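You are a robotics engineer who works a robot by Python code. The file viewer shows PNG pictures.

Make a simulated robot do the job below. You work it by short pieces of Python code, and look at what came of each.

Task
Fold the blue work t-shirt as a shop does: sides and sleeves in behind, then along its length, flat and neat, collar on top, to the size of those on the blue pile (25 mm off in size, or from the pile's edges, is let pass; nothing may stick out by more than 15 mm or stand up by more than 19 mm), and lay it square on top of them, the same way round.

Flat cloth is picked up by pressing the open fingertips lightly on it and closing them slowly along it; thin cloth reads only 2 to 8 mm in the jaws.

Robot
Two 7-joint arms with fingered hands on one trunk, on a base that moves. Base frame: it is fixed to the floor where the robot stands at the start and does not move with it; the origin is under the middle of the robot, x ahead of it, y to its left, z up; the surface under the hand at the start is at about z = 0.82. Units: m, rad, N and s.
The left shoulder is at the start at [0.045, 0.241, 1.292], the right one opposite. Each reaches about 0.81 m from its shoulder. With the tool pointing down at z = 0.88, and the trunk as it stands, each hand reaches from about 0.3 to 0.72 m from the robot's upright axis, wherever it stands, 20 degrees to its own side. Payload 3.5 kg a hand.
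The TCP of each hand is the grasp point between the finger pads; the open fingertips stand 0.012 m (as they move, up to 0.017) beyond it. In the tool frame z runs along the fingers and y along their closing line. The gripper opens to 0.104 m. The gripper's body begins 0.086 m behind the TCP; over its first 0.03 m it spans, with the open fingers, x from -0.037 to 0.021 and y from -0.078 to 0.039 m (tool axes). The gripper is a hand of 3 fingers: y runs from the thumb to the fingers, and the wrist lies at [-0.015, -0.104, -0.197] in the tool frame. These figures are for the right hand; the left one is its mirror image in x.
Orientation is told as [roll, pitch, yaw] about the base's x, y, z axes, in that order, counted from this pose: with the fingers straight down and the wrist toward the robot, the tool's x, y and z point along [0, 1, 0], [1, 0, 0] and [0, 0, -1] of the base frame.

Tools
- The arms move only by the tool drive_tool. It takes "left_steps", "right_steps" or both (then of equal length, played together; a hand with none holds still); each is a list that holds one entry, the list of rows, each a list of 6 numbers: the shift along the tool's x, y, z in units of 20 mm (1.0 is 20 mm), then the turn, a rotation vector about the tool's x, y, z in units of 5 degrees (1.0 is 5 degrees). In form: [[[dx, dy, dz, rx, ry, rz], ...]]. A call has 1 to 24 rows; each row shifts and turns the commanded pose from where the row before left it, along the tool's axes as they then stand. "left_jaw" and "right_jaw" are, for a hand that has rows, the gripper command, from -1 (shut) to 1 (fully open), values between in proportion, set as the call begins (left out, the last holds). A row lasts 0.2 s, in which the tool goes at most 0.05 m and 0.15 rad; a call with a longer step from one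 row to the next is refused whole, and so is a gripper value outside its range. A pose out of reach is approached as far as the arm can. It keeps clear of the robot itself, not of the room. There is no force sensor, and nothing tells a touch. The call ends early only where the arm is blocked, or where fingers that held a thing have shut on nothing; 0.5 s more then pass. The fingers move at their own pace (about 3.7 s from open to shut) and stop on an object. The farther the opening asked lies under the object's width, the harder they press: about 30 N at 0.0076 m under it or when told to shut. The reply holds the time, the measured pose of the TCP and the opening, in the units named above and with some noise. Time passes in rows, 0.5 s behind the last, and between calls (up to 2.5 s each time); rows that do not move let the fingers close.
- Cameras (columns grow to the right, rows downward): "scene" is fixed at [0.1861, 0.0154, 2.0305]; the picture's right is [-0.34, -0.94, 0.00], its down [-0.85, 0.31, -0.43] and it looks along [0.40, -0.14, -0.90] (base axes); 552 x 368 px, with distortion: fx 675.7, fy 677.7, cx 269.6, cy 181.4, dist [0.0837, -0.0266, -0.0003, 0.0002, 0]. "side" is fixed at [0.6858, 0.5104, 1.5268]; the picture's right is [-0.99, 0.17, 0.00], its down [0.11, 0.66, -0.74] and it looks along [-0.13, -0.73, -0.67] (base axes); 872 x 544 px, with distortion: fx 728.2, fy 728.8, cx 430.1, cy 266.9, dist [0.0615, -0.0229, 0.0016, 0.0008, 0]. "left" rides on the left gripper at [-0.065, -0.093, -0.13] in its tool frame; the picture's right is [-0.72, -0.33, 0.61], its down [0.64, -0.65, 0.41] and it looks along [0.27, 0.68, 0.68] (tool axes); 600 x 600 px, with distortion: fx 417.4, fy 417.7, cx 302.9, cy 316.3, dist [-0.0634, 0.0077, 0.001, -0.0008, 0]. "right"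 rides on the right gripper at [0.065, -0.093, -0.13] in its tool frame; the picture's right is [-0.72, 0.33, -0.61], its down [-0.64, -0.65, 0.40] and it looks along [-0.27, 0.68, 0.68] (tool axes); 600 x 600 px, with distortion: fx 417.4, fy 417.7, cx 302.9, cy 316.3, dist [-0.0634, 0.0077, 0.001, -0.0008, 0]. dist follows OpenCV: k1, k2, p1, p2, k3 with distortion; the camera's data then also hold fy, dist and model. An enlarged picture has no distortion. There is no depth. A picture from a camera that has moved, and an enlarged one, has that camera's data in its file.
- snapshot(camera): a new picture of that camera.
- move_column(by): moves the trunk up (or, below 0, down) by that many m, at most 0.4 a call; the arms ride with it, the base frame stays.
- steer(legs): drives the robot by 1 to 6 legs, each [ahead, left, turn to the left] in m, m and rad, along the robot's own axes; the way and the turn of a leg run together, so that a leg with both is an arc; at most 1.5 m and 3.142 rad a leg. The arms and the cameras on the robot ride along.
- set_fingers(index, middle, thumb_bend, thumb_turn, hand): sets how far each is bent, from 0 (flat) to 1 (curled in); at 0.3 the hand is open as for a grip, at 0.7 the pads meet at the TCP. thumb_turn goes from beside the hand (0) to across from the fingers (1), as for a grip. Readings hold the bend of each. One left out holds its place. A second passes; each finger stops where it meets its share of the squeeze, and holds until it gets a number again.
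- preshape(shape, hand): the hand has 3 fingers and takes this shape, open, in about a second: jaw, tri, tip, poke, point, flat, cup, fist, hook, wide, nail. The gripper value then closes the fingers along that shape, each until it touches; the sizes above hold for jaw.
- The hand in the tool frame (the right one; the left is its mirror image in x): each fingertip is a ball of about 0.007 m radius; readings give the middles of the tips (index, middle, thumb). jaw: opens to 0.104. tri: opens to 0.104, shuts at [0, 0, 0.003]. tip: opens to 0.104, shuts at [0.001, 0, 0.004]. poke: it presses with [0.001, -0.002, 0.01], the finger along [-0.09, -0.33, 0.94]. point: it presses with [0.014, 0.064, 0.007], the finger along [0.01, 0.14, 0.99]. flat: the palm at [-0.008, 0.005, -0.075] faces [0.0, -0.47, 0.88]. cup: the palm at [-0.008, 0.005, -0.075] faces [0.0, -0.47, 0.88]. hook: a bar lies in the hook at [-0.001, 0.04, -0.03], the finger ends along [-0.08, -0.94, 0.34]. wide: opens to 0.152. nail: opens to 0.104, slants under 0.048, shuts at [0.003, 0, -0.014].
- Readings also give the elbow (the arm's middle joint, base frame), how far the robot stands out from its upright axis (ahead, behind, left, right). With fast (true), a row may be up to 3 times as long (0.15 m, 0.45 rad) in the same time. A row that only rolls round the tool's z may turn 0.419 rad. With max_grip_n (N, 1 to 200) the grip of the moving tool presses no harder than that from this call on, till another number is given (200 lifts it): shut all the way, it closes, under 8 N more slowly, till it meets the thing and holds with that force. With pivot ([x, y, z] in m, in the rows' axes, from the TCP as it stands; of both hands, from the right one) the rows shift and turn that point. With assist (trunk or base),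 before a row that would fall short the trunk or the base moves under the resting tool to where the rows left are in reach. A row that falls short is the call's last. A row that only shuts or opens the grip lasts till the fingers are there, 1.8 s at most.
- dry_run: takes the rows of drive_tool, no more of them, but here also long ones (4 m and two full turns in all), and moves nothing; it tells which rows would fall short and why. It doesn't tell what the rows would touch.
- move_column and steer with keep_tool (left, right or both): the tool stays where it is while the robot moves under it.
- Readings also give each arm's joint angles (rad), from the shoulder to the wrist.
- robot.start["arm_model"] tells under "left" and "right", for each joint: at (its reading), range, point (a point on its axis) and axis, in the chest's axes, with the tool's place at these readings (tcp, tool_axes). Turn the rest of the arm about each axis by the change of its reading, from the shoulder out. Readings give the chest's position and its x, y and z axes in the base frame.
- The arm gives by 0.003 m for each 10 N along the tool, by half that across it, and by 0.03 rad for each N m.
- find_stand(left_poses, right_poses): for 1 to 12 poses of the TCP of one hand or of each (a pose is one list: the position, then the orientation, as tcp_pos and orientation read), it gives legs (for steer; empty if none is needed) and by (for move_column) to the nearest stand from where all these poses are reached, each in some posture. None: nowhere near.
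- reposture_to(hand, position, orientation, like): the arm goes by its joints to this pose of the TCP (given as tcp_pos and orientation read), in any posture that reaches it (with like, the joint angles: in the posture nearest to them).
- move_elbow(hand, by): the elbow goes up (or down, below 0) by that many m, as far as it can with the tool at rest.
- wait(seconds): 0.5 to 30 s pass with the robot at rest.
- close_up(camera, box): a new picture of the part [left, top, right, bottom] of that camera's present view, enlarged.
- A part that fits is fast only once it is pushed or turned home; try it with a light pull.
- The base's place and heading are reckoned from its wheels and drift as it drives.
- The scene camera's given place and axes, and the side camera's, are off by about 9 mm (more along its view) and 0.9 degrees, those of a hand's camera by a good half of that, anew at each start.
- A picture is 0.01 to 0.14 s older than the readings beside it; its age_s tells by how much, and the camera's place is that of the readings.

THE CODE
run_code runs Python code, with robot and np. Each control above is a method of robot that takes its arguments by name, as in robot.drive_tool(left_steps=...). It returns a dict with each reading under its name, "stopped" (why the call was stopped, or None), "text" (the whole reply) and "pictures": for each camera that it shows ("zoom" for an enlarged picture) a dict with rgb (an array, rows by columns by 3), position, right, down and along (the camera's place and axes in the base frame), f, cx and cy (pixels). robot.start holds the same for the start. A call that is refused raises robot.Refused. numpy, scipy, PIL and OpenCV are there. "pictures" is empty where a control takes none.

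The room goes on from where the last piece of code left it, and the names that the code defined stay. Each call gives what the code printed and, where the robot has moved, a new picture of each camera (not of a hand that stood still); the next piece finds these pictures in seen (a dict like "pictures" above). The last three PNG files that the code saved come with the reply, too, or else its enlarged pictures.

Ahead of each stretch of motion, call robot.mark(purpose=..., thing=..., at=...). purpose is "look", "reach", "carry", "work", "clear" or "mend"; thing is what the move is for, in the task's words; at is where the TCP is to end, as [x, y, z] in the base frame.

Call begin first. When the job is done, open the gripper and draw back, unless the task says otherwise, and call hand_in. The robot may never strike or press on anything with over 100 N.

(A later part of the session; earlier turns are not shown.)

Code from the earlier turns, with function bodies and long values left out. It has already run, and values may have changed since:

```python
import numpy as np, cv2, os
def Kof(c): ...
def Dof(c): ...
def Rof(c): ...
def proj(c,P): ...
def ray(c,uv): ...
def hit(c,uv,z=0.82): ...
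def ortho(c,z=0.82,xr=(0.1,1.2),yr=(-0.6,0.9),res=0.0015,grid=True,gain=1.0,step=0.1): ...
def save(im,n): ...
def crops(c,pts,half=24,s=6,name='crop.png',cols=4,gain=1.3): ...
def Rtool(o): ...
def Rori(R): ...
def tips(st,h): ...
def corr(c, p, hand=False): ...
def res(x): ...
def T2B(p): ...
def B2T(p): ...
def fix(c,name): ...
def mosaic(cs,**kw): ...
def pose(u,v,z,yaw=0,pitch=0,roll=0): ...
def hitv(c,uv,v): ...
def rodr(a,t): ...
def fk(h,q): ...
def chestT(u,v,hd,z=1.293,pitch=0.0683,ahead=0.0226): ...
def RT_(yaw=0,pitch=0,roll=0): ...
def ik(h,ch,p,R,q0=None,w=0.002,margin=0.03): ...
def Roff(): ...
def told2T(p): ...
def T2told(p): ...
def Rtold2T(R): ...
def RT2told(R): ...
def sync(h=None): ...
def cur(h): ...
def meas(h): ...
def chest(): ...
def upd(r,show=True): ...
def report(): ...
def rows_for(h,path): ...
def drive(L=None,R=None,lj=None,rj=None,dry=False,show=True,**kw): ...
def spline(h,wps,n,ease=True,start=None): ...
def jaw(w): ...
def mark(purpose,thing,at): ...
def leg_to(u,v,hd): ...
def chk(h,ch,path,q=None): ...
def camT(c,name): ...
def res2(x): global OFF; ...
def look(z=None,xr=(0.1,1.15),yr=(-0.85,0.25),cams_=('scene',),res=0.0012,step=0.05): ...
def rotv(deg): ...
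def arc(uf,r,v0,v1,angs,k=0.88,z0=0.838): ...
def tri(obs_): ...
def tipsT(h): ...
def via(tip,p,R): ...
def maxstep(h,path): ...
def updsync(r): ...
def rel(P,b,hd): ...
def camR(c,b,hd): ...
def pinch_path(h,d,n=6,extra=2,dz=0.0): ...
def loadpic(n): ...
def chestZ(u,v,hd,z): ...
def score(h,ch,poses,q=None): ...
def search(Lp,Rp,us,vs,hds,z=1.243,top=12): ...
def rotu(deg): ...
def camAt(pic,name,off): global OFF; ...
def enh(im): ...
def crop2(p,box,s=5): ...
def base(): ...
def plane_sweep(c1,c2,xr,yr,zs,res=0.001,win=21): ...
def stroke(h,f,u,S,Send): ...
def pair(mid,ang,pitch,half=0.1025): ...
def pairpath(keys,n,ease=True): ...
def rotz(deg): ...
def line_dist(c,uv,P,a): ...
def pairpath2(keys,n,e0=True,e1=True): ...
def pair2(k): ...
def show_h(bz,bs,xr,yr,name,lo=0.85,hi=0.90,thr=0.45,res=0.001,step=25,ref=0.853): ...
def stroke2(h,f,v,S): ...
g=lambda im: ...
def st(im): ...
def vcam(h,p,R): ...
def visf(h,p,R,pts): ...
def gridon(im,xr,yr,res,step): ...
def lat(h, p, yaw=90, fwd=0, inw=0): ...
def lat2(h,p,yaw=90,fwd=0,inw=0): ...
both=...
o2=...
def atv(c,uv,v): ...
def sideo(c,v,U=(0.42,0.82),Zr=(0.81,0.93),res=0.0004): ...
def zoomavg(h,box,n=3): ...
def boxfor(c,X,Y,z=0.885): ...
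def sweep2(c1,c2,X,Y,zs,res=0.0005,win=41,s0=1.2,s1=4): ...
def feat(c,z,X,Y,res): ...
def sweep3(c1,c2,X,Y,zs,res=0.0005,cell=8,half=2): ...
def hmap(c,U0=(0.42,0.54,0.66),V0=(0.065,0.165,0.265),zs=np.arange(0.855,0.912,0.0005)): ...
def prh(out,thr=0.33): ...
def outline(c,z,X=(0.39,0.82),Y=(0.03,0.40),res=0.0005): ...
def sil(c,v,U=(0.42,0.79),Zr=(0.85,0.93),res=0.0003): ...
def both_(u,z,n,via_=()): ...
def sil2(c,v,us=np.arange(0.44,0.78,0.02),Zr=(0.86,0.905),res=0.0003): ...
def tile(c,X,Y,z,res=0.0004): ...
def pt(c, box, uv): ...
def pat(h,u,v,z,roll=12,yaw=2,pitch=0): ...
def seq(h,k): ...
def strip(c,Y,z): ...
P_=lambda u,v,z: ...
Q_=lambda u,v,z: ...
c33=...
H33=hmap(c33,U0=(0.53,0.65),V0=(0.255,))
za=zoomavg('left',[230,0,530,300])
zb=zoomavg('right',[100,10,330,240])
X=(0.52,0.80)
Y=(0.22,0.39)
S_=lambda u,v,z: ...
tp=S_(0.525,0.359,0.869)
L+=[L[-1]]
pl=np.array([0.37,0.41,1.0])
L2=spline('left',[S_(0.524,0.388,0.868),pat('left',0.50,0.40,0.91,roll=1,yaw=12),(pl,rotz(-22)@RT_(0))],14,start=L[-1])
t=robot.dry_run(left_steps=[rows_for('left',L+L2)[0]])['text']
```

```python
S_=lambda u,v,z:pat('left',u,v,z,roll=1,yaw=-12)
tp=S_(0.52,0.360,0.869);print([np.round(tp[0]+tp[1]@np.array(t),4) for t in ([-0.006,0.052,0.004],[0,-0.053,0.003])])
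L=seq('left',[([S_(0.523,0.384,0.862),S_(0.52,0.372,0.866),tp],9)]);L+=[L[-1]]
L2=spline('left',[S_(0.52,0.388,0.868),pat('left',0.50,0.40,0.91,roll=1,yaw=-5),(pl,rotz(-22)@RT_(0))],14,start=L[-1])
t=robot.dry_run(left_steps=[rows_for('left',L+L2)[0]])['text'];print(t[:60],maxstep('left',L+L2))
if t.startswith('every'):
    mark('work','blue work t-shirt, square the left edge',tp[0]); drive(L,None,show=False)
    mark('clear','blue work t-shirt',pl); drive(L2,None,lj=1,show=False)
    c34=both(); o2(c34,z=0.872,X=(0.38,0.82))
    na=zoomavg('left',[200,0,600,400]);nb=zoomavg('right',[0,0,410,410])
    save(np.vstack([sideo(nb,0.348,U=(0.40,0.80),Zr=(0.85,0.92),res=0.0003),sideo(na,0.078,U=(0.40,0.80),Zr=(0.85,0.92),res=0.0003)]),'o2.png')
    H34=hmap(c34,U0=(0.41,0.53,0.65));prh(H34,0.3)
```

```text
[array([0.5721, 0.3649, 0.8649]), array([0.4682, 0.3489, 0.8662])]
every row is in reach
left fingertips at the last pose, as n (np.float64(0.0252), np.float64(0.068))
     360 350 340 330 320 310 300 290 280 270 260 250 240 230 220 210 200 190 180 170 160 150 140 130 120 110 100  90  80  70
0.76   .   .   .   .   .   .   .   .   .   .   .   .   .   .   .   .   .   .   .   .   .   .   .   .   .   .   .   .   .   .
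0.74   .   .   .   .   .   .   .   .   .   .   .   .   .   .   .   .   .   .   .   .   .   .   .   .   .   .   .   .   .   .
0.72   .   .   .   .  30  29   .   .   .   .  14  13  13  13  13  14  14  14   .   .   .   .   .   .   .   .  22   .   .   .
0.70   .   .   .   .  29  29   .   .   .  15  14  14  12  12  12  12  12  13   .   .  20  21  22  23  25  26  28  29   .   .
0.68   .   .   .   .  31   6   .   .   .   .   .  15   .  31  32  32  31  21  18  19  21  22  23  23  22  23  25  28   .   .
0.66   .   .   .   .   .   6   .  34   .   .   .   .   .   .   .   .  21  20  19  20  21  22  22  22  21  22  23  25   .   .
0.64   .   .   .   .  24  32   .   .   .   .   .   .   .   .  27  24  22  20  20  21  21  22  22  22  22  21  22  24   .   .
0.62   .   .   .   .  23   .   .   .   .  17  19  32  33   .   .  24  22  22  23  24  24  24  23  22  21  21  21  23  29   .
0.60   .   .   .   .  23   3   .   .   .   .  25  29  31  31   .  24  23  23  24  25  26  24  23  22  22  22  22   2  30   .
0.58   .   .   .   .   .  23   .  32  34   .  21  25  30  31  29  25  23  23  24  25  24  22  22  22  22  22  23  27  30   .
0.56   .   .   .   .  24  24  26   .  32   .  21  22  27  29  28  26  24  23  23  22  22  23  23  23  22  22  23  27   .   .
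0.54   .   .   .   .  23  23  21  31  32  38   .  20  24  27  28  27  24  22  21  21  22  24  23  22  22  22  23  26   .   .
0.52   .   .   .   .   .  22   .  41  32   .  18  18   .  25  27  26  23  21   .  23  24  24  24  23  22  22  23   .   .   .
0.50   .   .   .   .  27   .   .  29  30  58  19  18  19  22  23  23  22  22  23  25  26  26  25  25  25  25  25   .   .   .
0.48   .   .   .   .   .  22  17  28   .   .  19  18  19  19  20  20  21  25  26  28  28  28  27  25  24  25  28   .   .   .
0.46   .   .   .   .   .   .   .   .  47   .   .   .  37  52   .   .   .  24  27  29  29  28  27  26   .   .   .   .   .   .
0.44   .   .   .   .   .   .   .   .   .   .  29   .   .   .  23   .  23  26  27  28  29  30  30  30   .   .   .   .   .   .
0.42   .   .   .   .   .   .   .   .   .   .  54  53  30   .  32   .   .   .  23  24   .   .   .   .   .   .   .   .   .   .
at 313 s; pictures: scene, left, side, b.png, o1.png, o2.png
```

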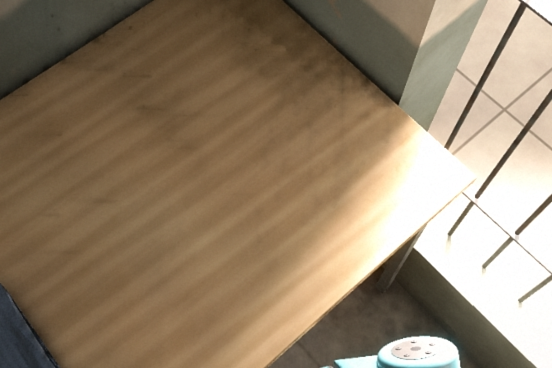

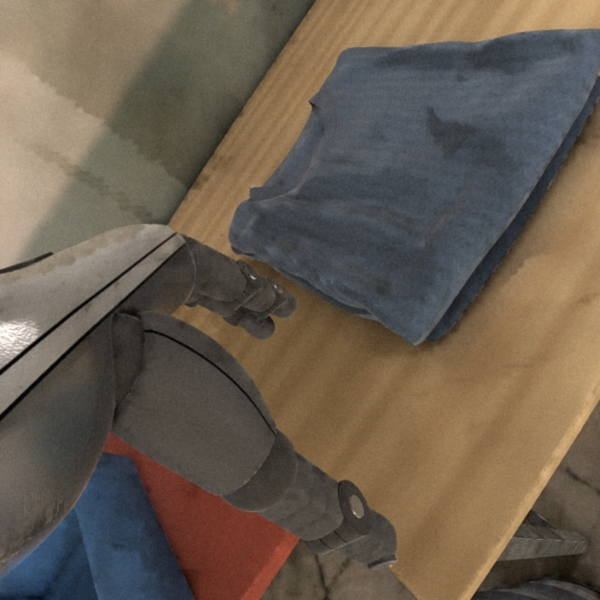

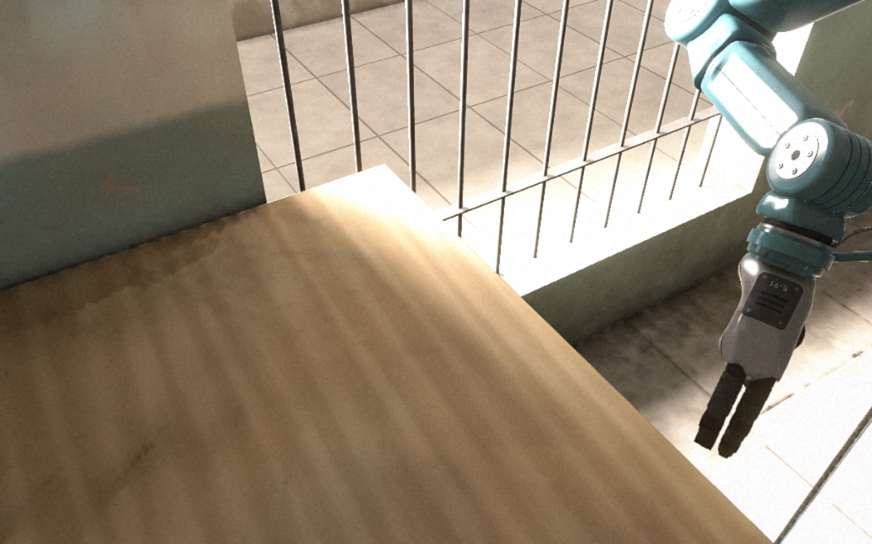

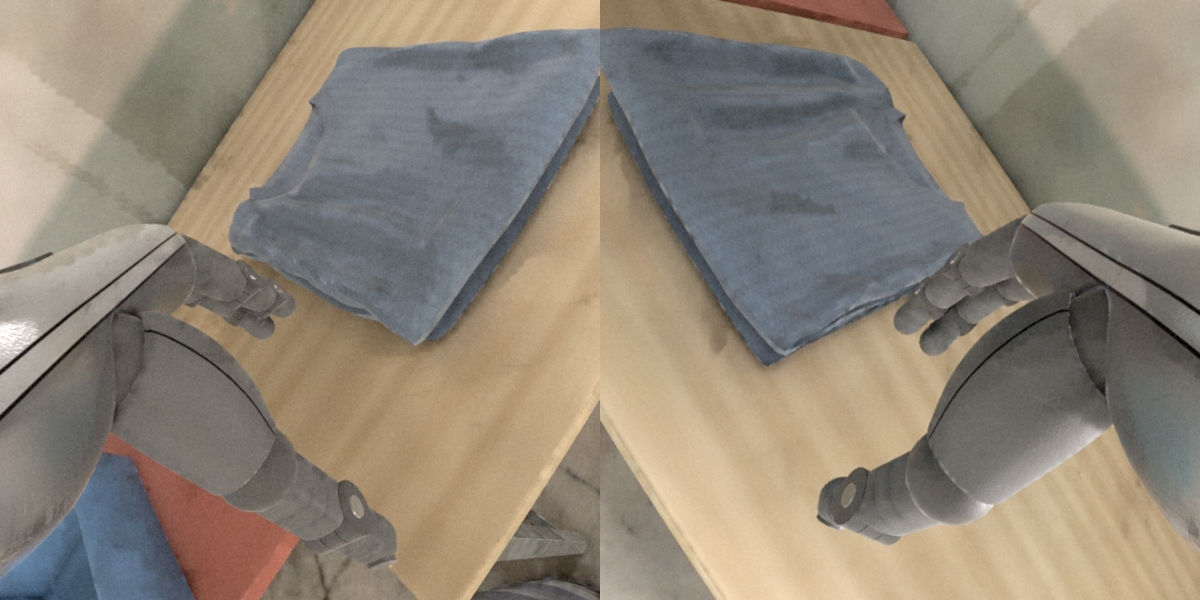

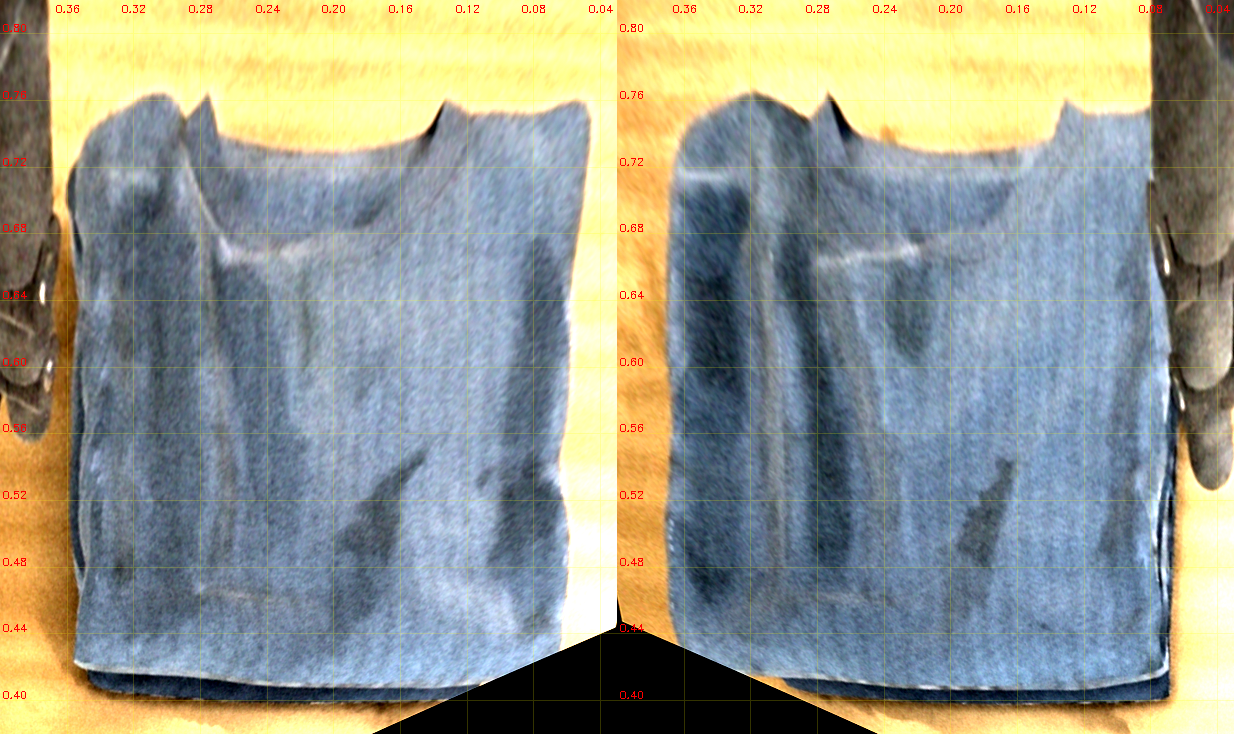

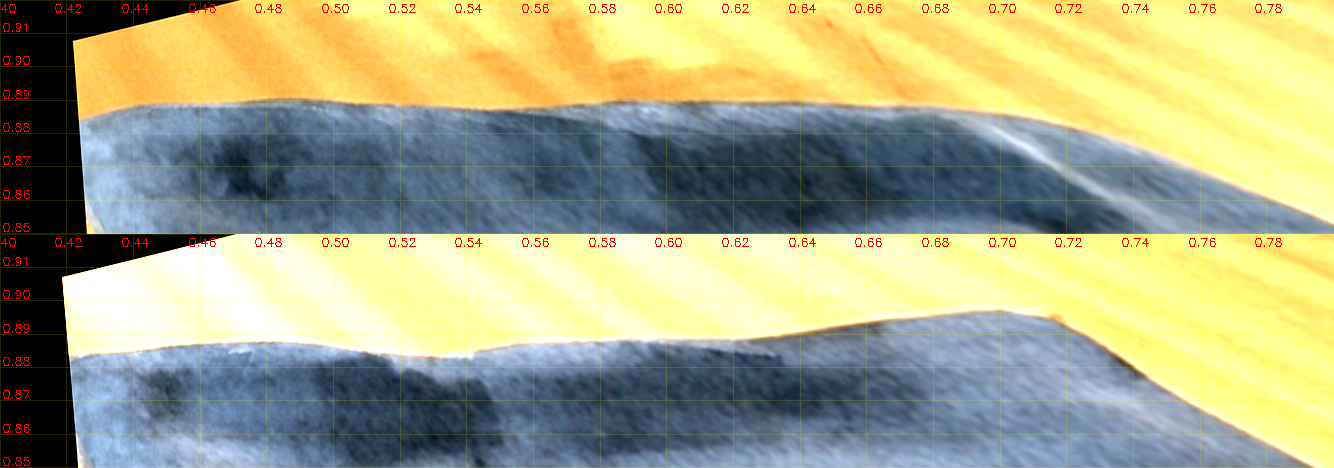

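```python
Ps=[robot.close_up(camera='scene',box=[0,268,100,368])['pictures']['zoom'] for _ in range(4)]
cs=camT(Ps[0],'scene');cs['rgb']=np.mean([p['rgb'] for p in Ps],0).astype(np.float32)
X=(0.55,0.80);Y=(0.02,0.14)
zb=zoomavg('right',[270,170,430,330]);za=zoomavg('left',[290,20,450,180])
save(np.hstack([gridon(st(ortho(c,z=0.885,xr=X,yr=Y,res=0.0004,grid=False)),X,Y,0.0004,0.02) for c in (cs,zb,za)]),'o1.png')
save(np.hstack([st(cs['rgb']),st(zb['rgb'])]),'z.png');print(cs['rgb'].shape)
```

```text
Traceback (most recent call last):
  File "code177", line 6, in <module>
    save(np.hstack([st(cs['rgb']),st(zb['rgb'])]),'z.png');print(cs['rgb'].shape)
         ~~~~~~~~~^^^^^^^^^^^^^^^^^^^^^^^^^^^^^^^
ValueError: all the input array dimensions except for the concatenation axis must match exactly, but along dimension 0, the array at index 0 has size 372 and the array at index 1 has size 600
at 313 s; pictures: o1.png
```

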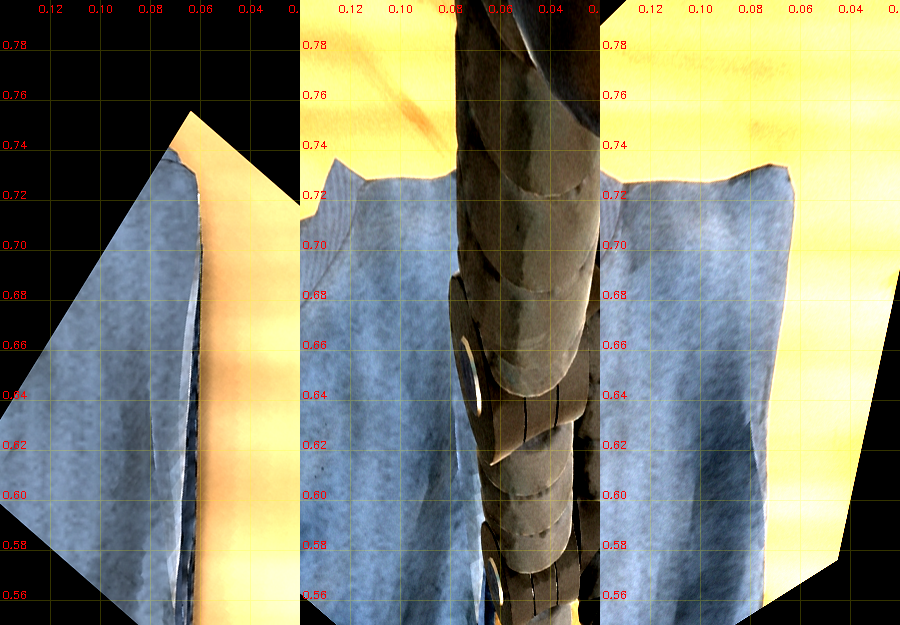

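```python
T_=lambda u,v,z:pat('right',u,v,z,roll=1,yaw=0)
R=seq('right',[([T_(0.60,0.025,0.935),T_(0.647,0.028,0.895),T_(0.65,0.035,0.874)],13),([T_(0.65,0.072,0.875)],8)]);R+=[R[-1]]
R2=spline('right',[T_(0.65,0.04,0.875),T_(0.62,0.025,0.885),T_(0.57,0.02,0.90)],9,start=R[-1])
t=robot.dry_run(right_steps=[rows_for('right',R)[0]])['text'];print(t[:60],maxstep('right',R+R2))
if t.startswith('every'):
    mark('work','blue work t-shirt, square the right shoulder',R[-1][0]); drive(None,R,rj=jaw(0.09),show=False); print(np.round(tipsT('right'),4))
    mark('clear','blue work t-shirt',R2[-1][0]); drive(None,R2,show=False)
    c35=both(); print(np.round(c35['right']['position'],3))
    X=(0.50,0.80);Y=(0.02,0.20);za=zoomavg('left',[280,10,520,250])
    save(np.hstack([gridon(st(ortho(c,z=0.882,xr=X,yr=Y,res=0.0004,grid=False)),X,Y,0.0004,0.02) for c in (c35['right'],za)]),'o1.png')
```

```text
every row is in reach
right fingertips at the last pose, as  (np.float64(0.0333), np.float64(0.055))
[[0.7029 0.0779 0.8729]
 [0.7017 0.0606 0.8723]
 [0.5979 0.072  0.8741]]
[0.478 0.079 1.031]
at 320 s; pictures: scene, right, side, b.png, o1.png
```

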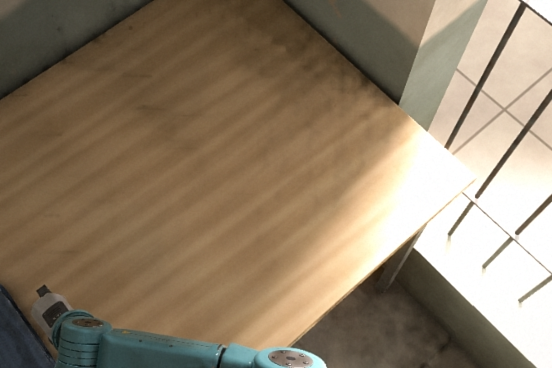

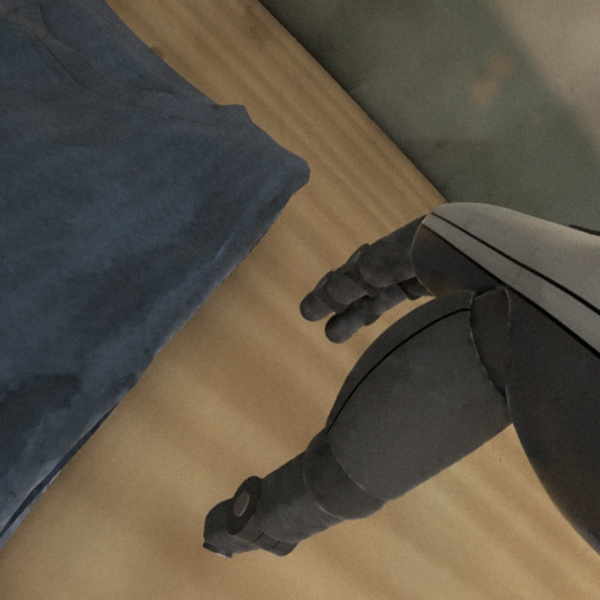

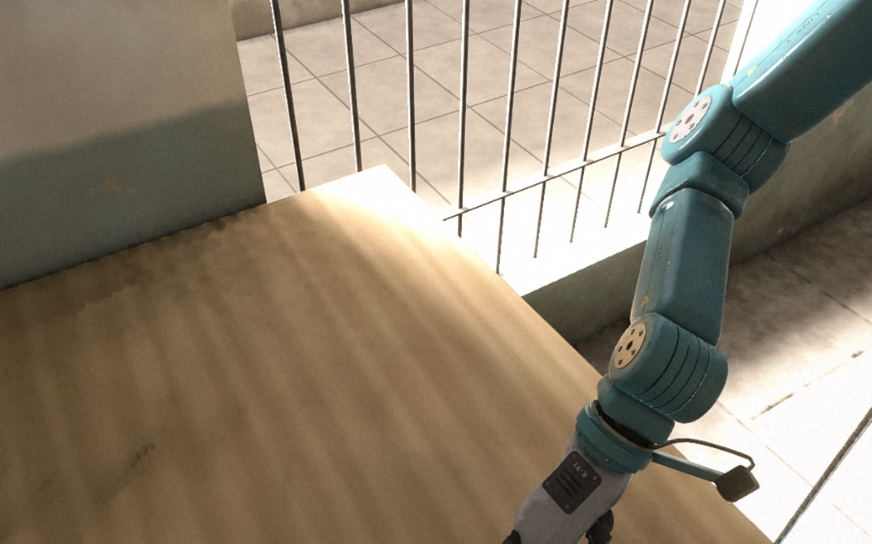

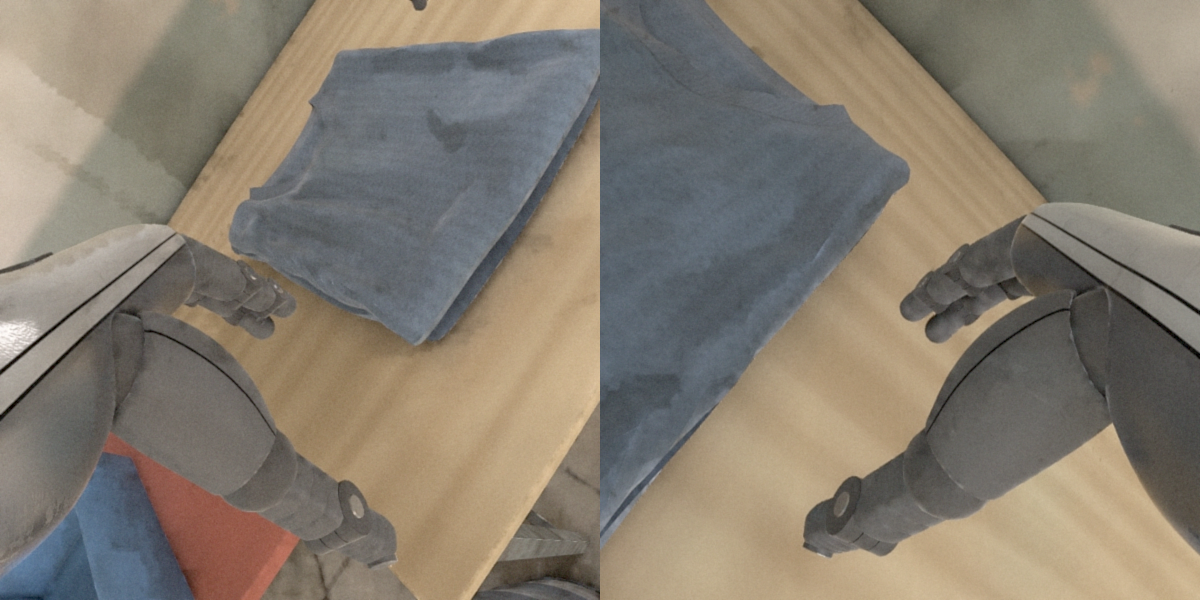

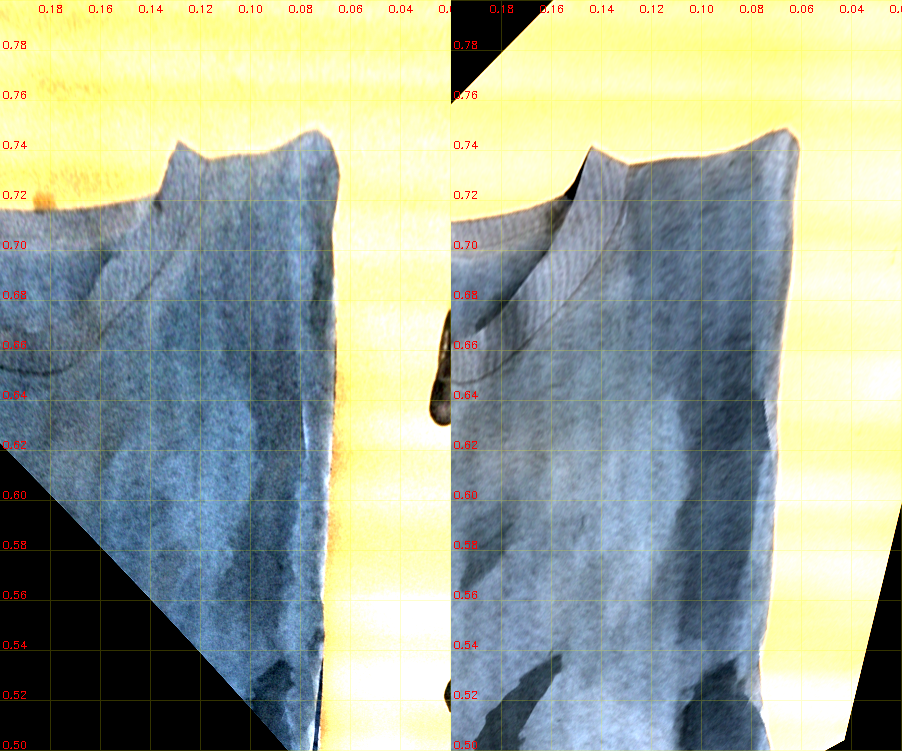

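```python
T_=lambda u,v,z:pat('right',u,v,z,roll=-14,yaw=-2)
tp=T_(0.677,0.082,0.875);print([np.round(tp[0]+tp[1]@np.array(t),4) for t in ([0.006,0.035,0.004],[-0.011,0.035,0.004],[0,-0.036,0.003])])
R=seq('right',[([T_(0.66,0.028,0.885),T_(0.677,0.04,0.873)],8),([tp],9)]);R+=[R[-1]]
R2=spline('right',[T_(0.677,0.04,0.875),pat('right',0.63,0.022,0.885,roll=-6,yaw=0),pat('right',0.57,0.02,0.90,roll=1,yaw=0)],10,start=R[-1])
t=robot.dry_run(right_steps=[rows_for('right',R)[0]])['text'];print(t[:60],maxstep('right',R+R2))
if t.startswith('every'):
    mark('work','blue work t-shirt, square the right shoulder',R[-1][0]); drive(None,R,rj=jaw(0.056),show=False); print(np.round(tipsT('right'),4))
    zp=robot.close_up(camera='left',box=[250,0,470,220])['pictures']['zoom'];save(st(zp['rgb']),'z.png')
    mark('clear','blue work t-shirt',R2[-1][0]); drive(None,R2,show=False)
    c36=both(); print(np.round(c36['right']['position'],3))
    X=(0.50,0.80);Y=(0.02,0.20);za=zoomavg('left',[280,10,520,250])
    save(np.hstack([gridon(st(ortho(c,z=0.882,xr=X,yr=Y,res=0.0004,grid=False)),X,Y,0.0004,0.02) for c in (c36['right'],za)]),'o1.png')
```

```text
[array([0.7122, 0.0857, 0.87  ]), array([0.7116, 0.0692, 0.8741]), array([0.641 , 0.0825, 0.8718])]
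every row is in reach
right fingertips at the last pose, as  (np.float64(0.0247), np.float64(0.059))
[[0.7122 0.0847 0.8725]
 [0.7112 0.0691 0.8761]
 [0.6411 0.0821 0.8732]]
[0.477 0.079 1.032]
at 326 s; pictures: scene, right, side, z.png, b.png, o1.png
```

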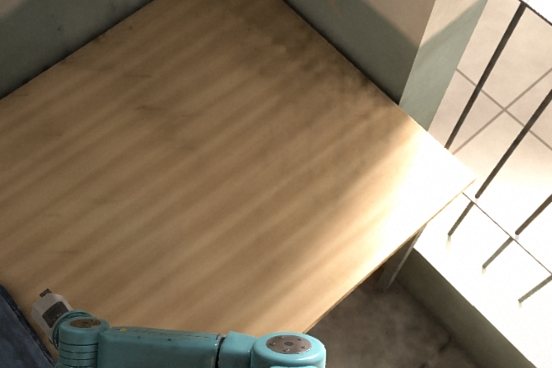

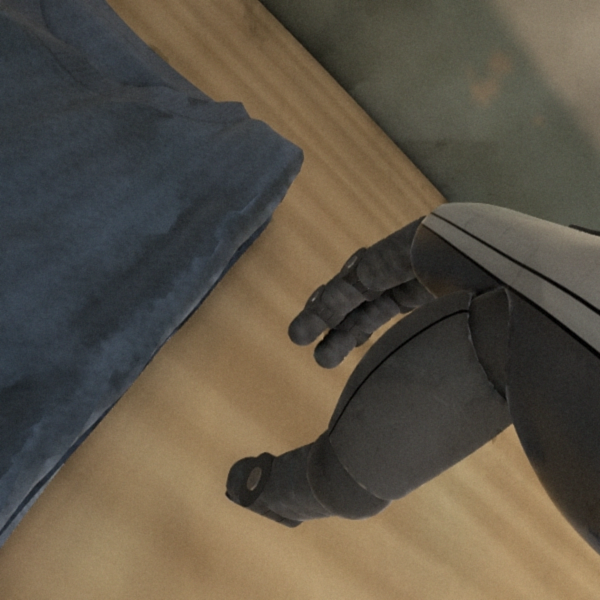

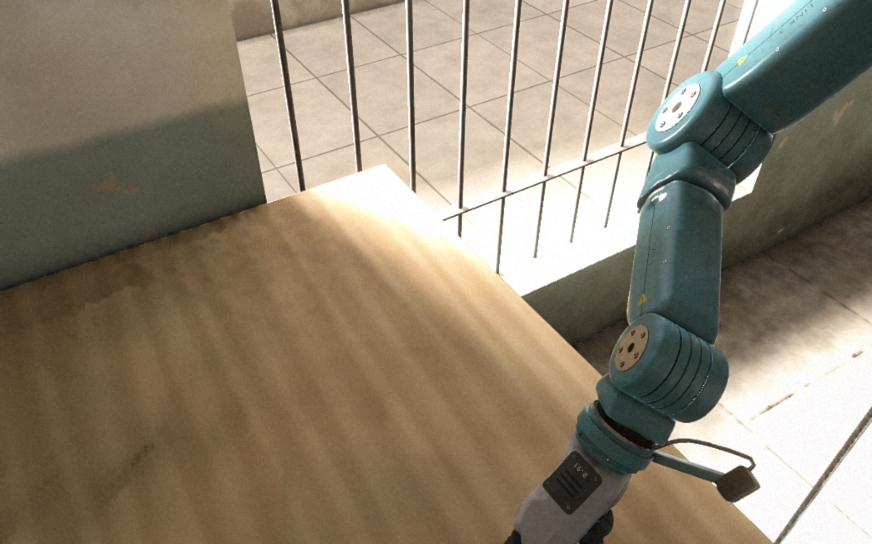

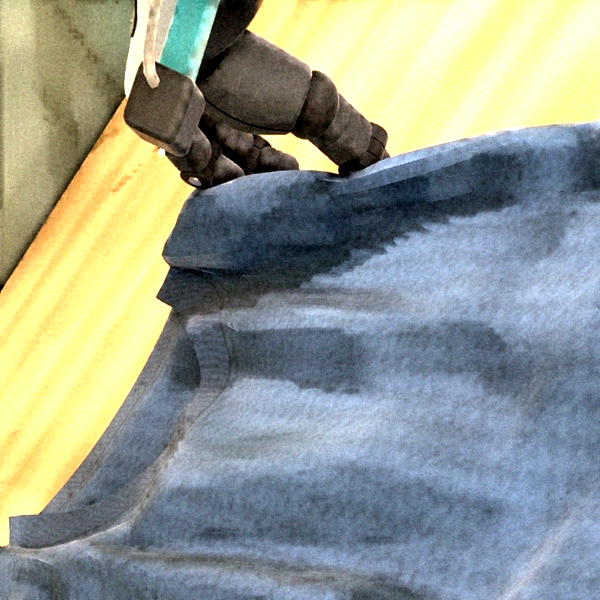

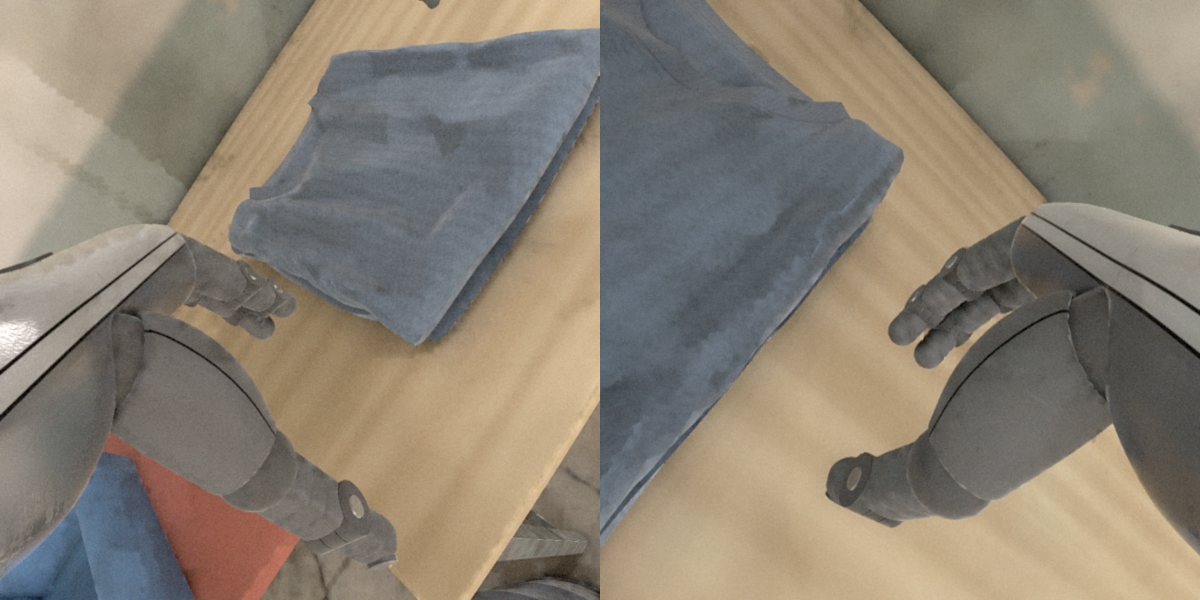

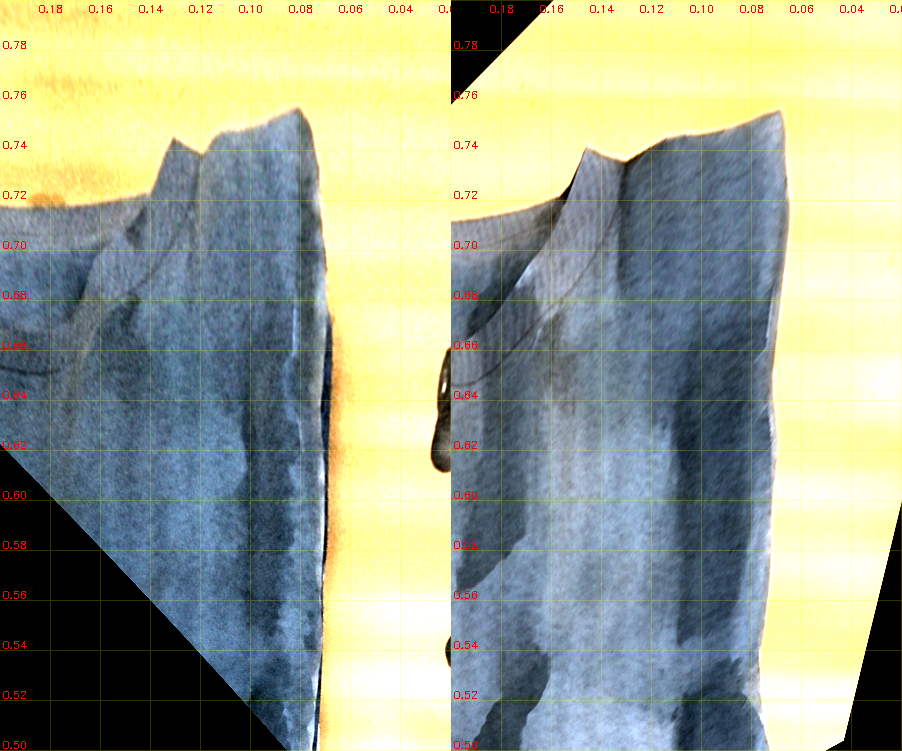

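```python
N_=lambda u,z,v=0.185,yaw=95:lat2('right',[u,v,z],yaw)
R=seq('right',[([pat('right',0.49,0.03,0.935,roll=0,yaw=25),N_(0.395,0.925,0.13,75),N_(0.383,0.885,0.178,92),N_(0.385,0.857)],17)])
R1=spline('right',[N_(0.398,0.856),N_(0.409,0.859),N_(0.421,0.866)],9,start=R[-1]);R1+=[R1[-1]]
pr=np.array([0.37,0.02,1.0])
R2=spline('right',[N_(0.398,0.867),N_(0.385,0.905,0.16,86),(pr,rotz(22)@RT_(0))],17,start=R1[-1])
t=robot.dry_run(right_steps=[rows_for('right',R)[0]])['text'];print(t[:60],maxstep('right',R+R1+R2))
if t.startswith('every') and maxstep('right',R+R1+R2)[1]<0.149:
    mark('work','blue work t-shirt, square the fold end',R1[-1][0]); drive(None,R,rj=jaw(0.1),show=False); drive(None,R1,show=False); print(np.round(tipsT('right'),4))
    mark('clear','blue work t-shirt',pr); drive(None,R2,rj=1)
    c37=both(); o2(c37,z=0.872,X=(0.38,0.82))
    na=zoomavg('left',[200,0,600,400]);nb=zoomavg('right',[0,0,410,410])
    X=(0.39,0.47);Y=(0.04,0.39)
    save(np.vstack([gridon(st(ortho(c,z=0.864,xr=X,yr=Y,res=0.0003,grid=False)),X,Y,0.0003,0.01) for c in (na,nb)]),'o3.png')
    save(np.vstack([sideo(nb,0.348,U=(0.40,0.80),Zr=(0.85,0.92),res=0.0003),sideo(na,0.078,U=(0.40,0.80),Zr=(0.85,0.92),res=0.0003)]),'o2.png')
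```

```text
every row is in reach
right fingertips at the last pose, as  (np.float64(0.0293), np.float64(0.162))
at 326 s; pictures: scene, side
```

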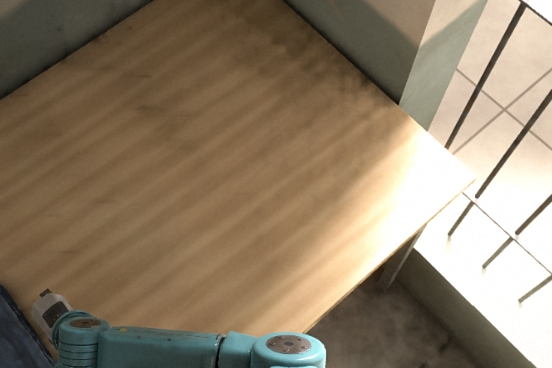

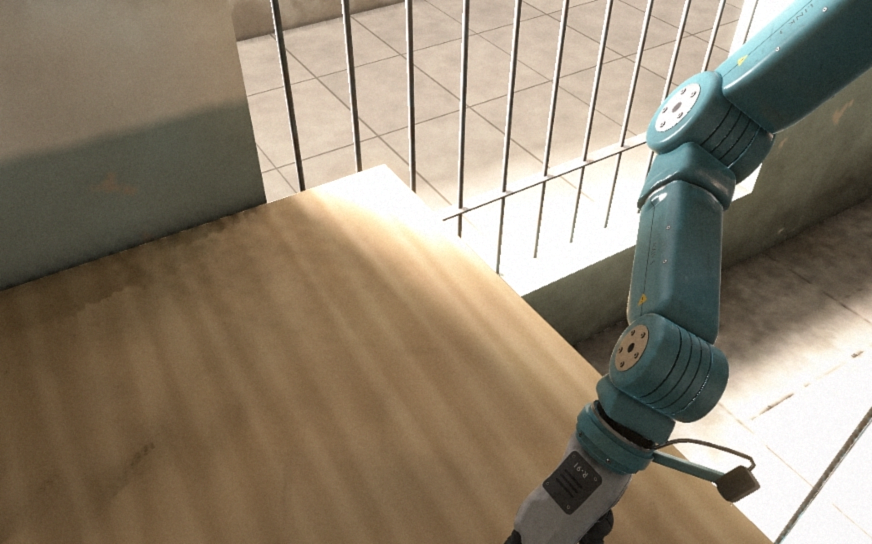

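```python
R=seq('right',[([pat('right',0.49,0.03,0.935,roll=0,yaw=25),N_(0.395,0.925,0.13,75),N_(0.383,0.885,0.178,92),N_(0.385,0.857)],21)])
# clearance of the fingertips over the shirt on the way
for p,Q in R:
    for tt in ([-0.011,0.057,0.004],[0,-0.058,0.003]):
        x=p+Q@np.array(tt)
        if x[0]>0.405 and x[1]>0.06 and x[2]<0.905: print('low',np.round(x,3))
t=robot.dry_run(right_steps=[rows_for('right',R)[0]])['text'];print(t[:60],maxstep('right',R+R1+R2))
if t.startswith('every') and maxstep('right',R+R1+R2)[1]<0.149:
    mark('work','blue work t-shirt, square the fold end',R1[-1][0]); drive(None,R,rj=jaw(0.1),show=False); drive(None,R1,show=False); print(np.round(tipsT('right'),4))
    mark('clear','blue work t-shirt',pr); drive(None,R2,rj=1)
    c37=both(); o2(c37,z=0.872,X=(0.38,0.82))
    na=zoomavg('left',[200,0,600,400]);nb=zoomavg('right',[0,0,410,410])
    X=(0.39,0.47);Y=(0.04,0.39)
    save(np.vstack([gridon(st(ortho(c,z=0.864,xr=X,yr=Y,res=0.0003,grid=False)),X,Y,0.0003,0.01) for c in (na,nb)]),'o3.png')
    save(np.vstack([sideo(nb,0.348,U=(0.40,0.80),Zr=(0.85,0.92),res=0.0003),sideo(na,0.078,U=(0.40,0.80),Zr=(0.85,0.92),res=0.0003)]),'o2.png')
```

```text
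every row is in reach
right fingertips at the last pose, as  (np.float64(0.0238), np.float64(0.131))
[[0.4111 0.2406 0.8645]
 [0.4273 0.2428 0.8642]
 [0.4262 0.1276 0.866 ]]
t 337.2 stopped None
left T [0.3696 0.4099 1.0011] rpy [  0.1   0.  -22. ] meas-cmd mm [-0.4 -0.1  1.1] w 0.0988 elbow [0.133 0.697 1.243] bend [0.3, 0.3, 0.34, 0.97]
    tips [[-0.0059, 0.0589, 0.0034], [0.011, 0.0592, 0.0045], [-0.0001, -0.0589, 0.0022]] q [-0.159, 1.077, -0.693, 2.459, 0.12, -1.021, 0.838]
right T [0.37   0.0197 1.0023] rpy [ 0.1 -0.2 22.2] meas-cmd mm [ 0.  -0.3  2.3] w 0.1029 elbow [ 0.166 -0.288  1.231] bend [0.32, 0.3, 0.3, 0.97]
    tips [[0.0056, 0.054, 0.0045], [-0.0108, 0.0589, 0.0037], [-0.0004, -0.0605, 0.0014]] q [0.105, 1.037, -0.988, 2.459, 0.058, -1.121, 0.951]
base [0.109 0.2  ] -0.2 out [0.34, 0.24, 0.57, 0.56] chest [0.118 0.2   1.404] pitch 1.3
at 337 s; pictures: scene, right, side, o1.png, o3.png, o2.png
```

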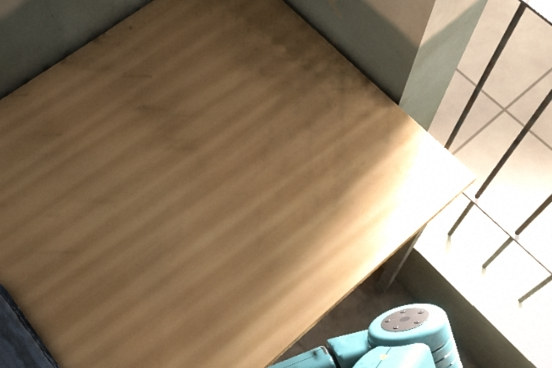

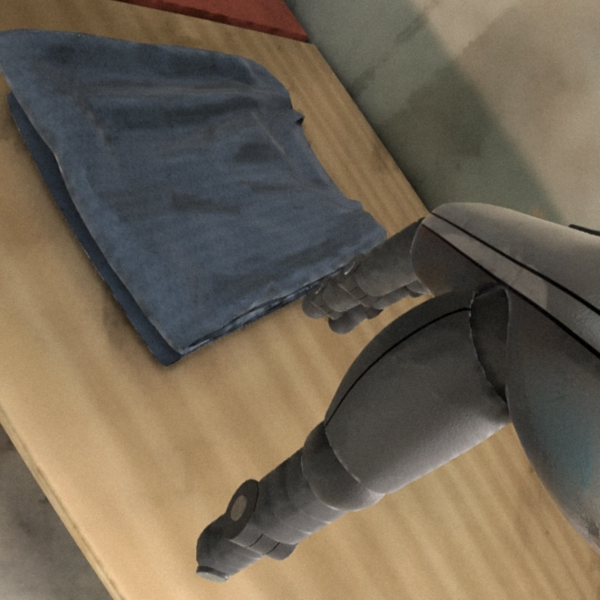

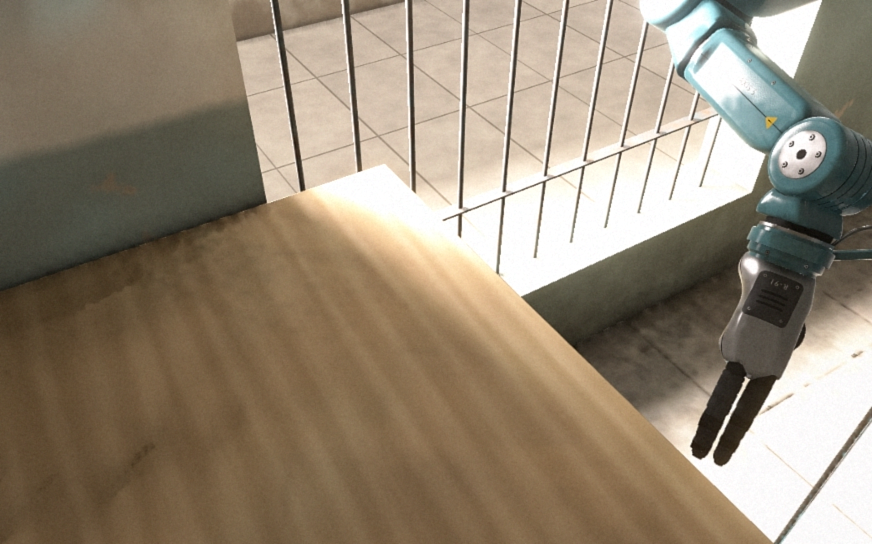

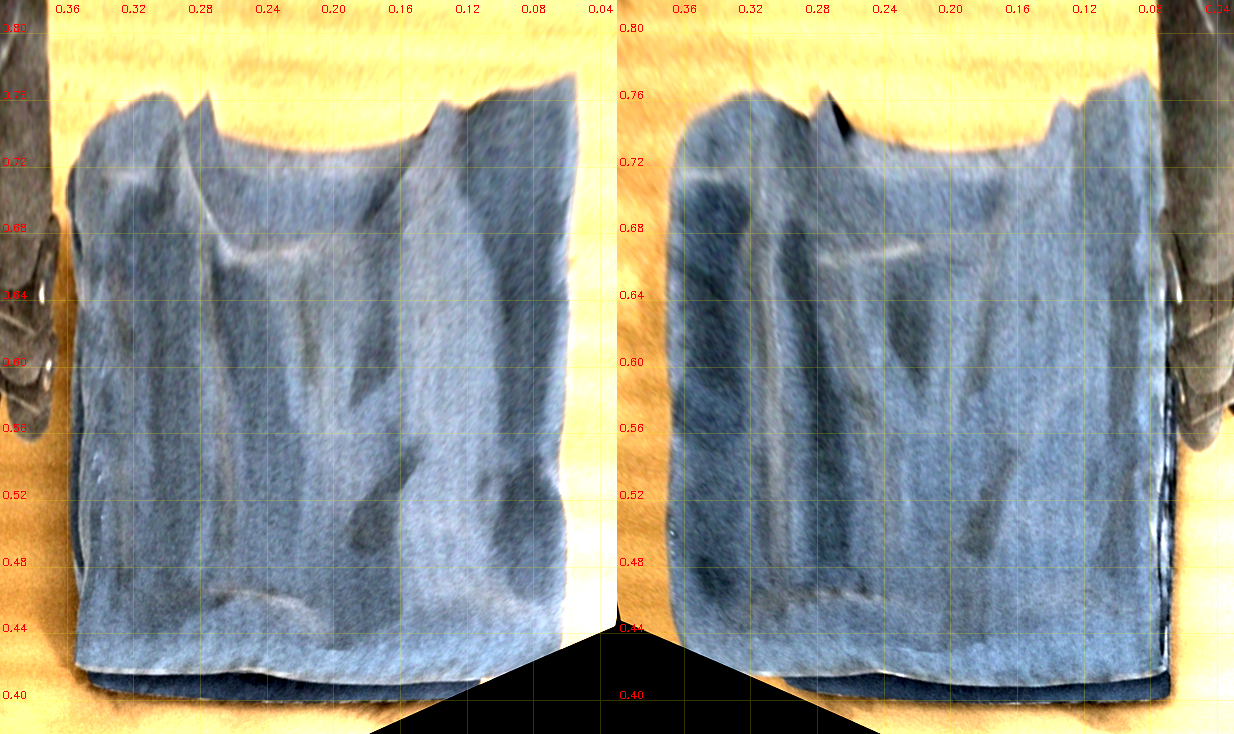

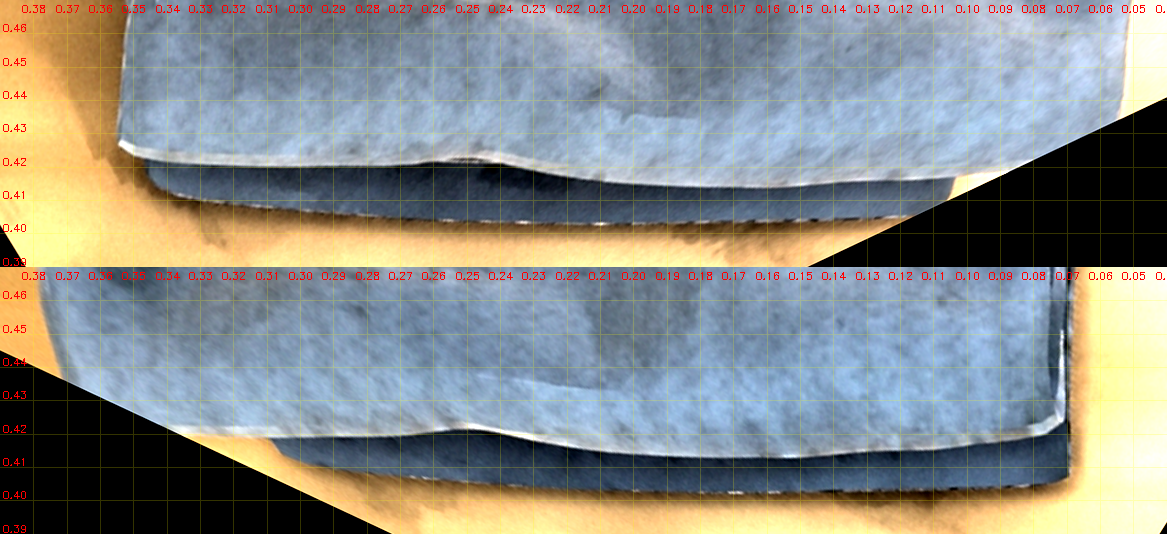

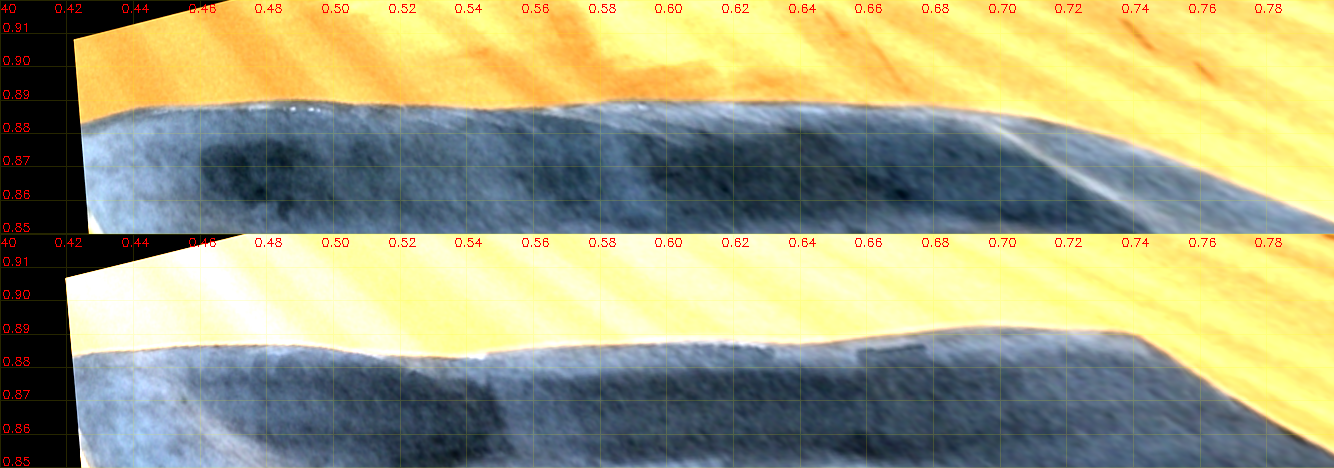

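```python
H37=hmap(c37,U0=(0.41,0.53,0.65));prh(H37,0.33)
hs=np.array([v[0]-0.853 for v in H37.values() if v[1]>0.4])*1000;print('median',np.median(hs),'p98',np.percentile(hs,98))
X=(0.40,0.52);Y=(0.17,0.33)
a_=zoomavg('left',boxfor(c37['left'],X,Y));b_=zoomavg('right',boxfor(c37['right'],X,Y))
save(np.vstack([np.hstack([gridon(st(ortho(c,z=z,xr=X,yr=Y,res=0.0003,grid=False)),X,Y,0.0003,0.02) for c in (a_,b_)]) for z in (0.884,)]),'o1.png')
fa=zoomavg('left',[190,0,600,410]);fb=zoomavg('right',[0,0,410,410])
save(np.hstack([g(fa['rgb']),g(fb['rgb'])]),'z.png')
```

```text
360 350 340 330 320 310 300 290 280 270 260 250 240 230 220 210 200 190 180 170 160 150 140 130 120 110 100  90  80  70
0.76   .   .   .   .   .   .   .   .   .   .   .   .   .   .   .   .   .   .   .   .   .   .   .   .   .   .   .   .   .   .
0.74   .   .   .   .   .   .   .   .   .   .   .   .   .   .   .   .   .   .   .   .   .   .   .   .   .   .   .   .   .   .
0.72   .   .   .   .   .   .   .   .   .   .   .   .   .   .   .   .   .   .   .   .   .   .   .   .   .   .   .   .   .   .
0.70   .   .   .   .   .   .   .   .   .   .  14   .  11  11  23  24   .   .   .   .   .   .  22   .   .   .   .   .   .   .
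0.68   .   .   .   .   .   .   4   .   .   .   .   .   .  31   .  32  31   .   .   .   .   .  23  22  23   .  32  37   .   .
0.66   .   .   .   .   .   .   .  34   .   .   .   .   .   .   .   .   .   .   .   .   .  23  22  22  22  25  14   .   .   .
0.64   .   .   .   .  24   .   .   .   .   .   .   .   .   .   .  23  21  21  21  26  25  24  22  22  21  21   .  13   .   .
0.62   .   .   .   .  23   .   .   .   6   .  29  32  33   .   4  22  22  21  21  26  26  25  23  22  21  22  23   .   4   .
0.60   .   .   .   .  24   .   .   .   .   .  25  30  32   .   .  22  22  22  23  26  26  25  22  22  22  22  20  30  30   .
0.58   .   .   .   .  25   9   .   .  34   .   .  25  31  31   .   .  22  22  28  26  26  23  22  22  22  22  24   .   .   .
0.56   .   .   .   .   .  23   .  31  32   .  20  23  27  30  29  26  24  23  23  23  24  24  24  23  22  22  24  29   .   .
0.54   .   .   .   .  24  23   .  30  33   .   .   .   .  28  28  27  24  22  21  21  23  25  24  22  21  21  23  26   .   .
0.52   .   .   .   .  25  24   .   .  32  49  19  19  21  25  27  26  23  22  21  23  24  24  23  23  22  22  23   .   .   .
0.50   .   .   .   .  26   .   .   .  29  26  20  18  19  22  23  23  22  22  24  26  27  26  25  24  23  22  26   .   .   .
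0.48   .   .   .   .   .  23  24  27  27   .  19  17  18  19  19  20  21  24  27  28  29  28  26  25  24  24  27   .   .   .
0.46   .   .   .   .   .   .   .   .   .   .   .   .  28   .  19  20  21  24  27  29  30  29  28  28   .   .   .   .   .   .
0.44   .   .   .   .   .   .   .   .  32  33  33  32  30   .   .   .   .   .  28  31  32  32  33  34   .   .   .   .   .   .
0.42   .   .   .   .   .   .   .   .   .   .   .   .   .   .  59  34  15   .   .   .   .   .   .   .   .   .   .   .   .   .
median 23.999999999997577 p98 32.499999999996646
at 337 s; pictures: o1.png, z.png
```

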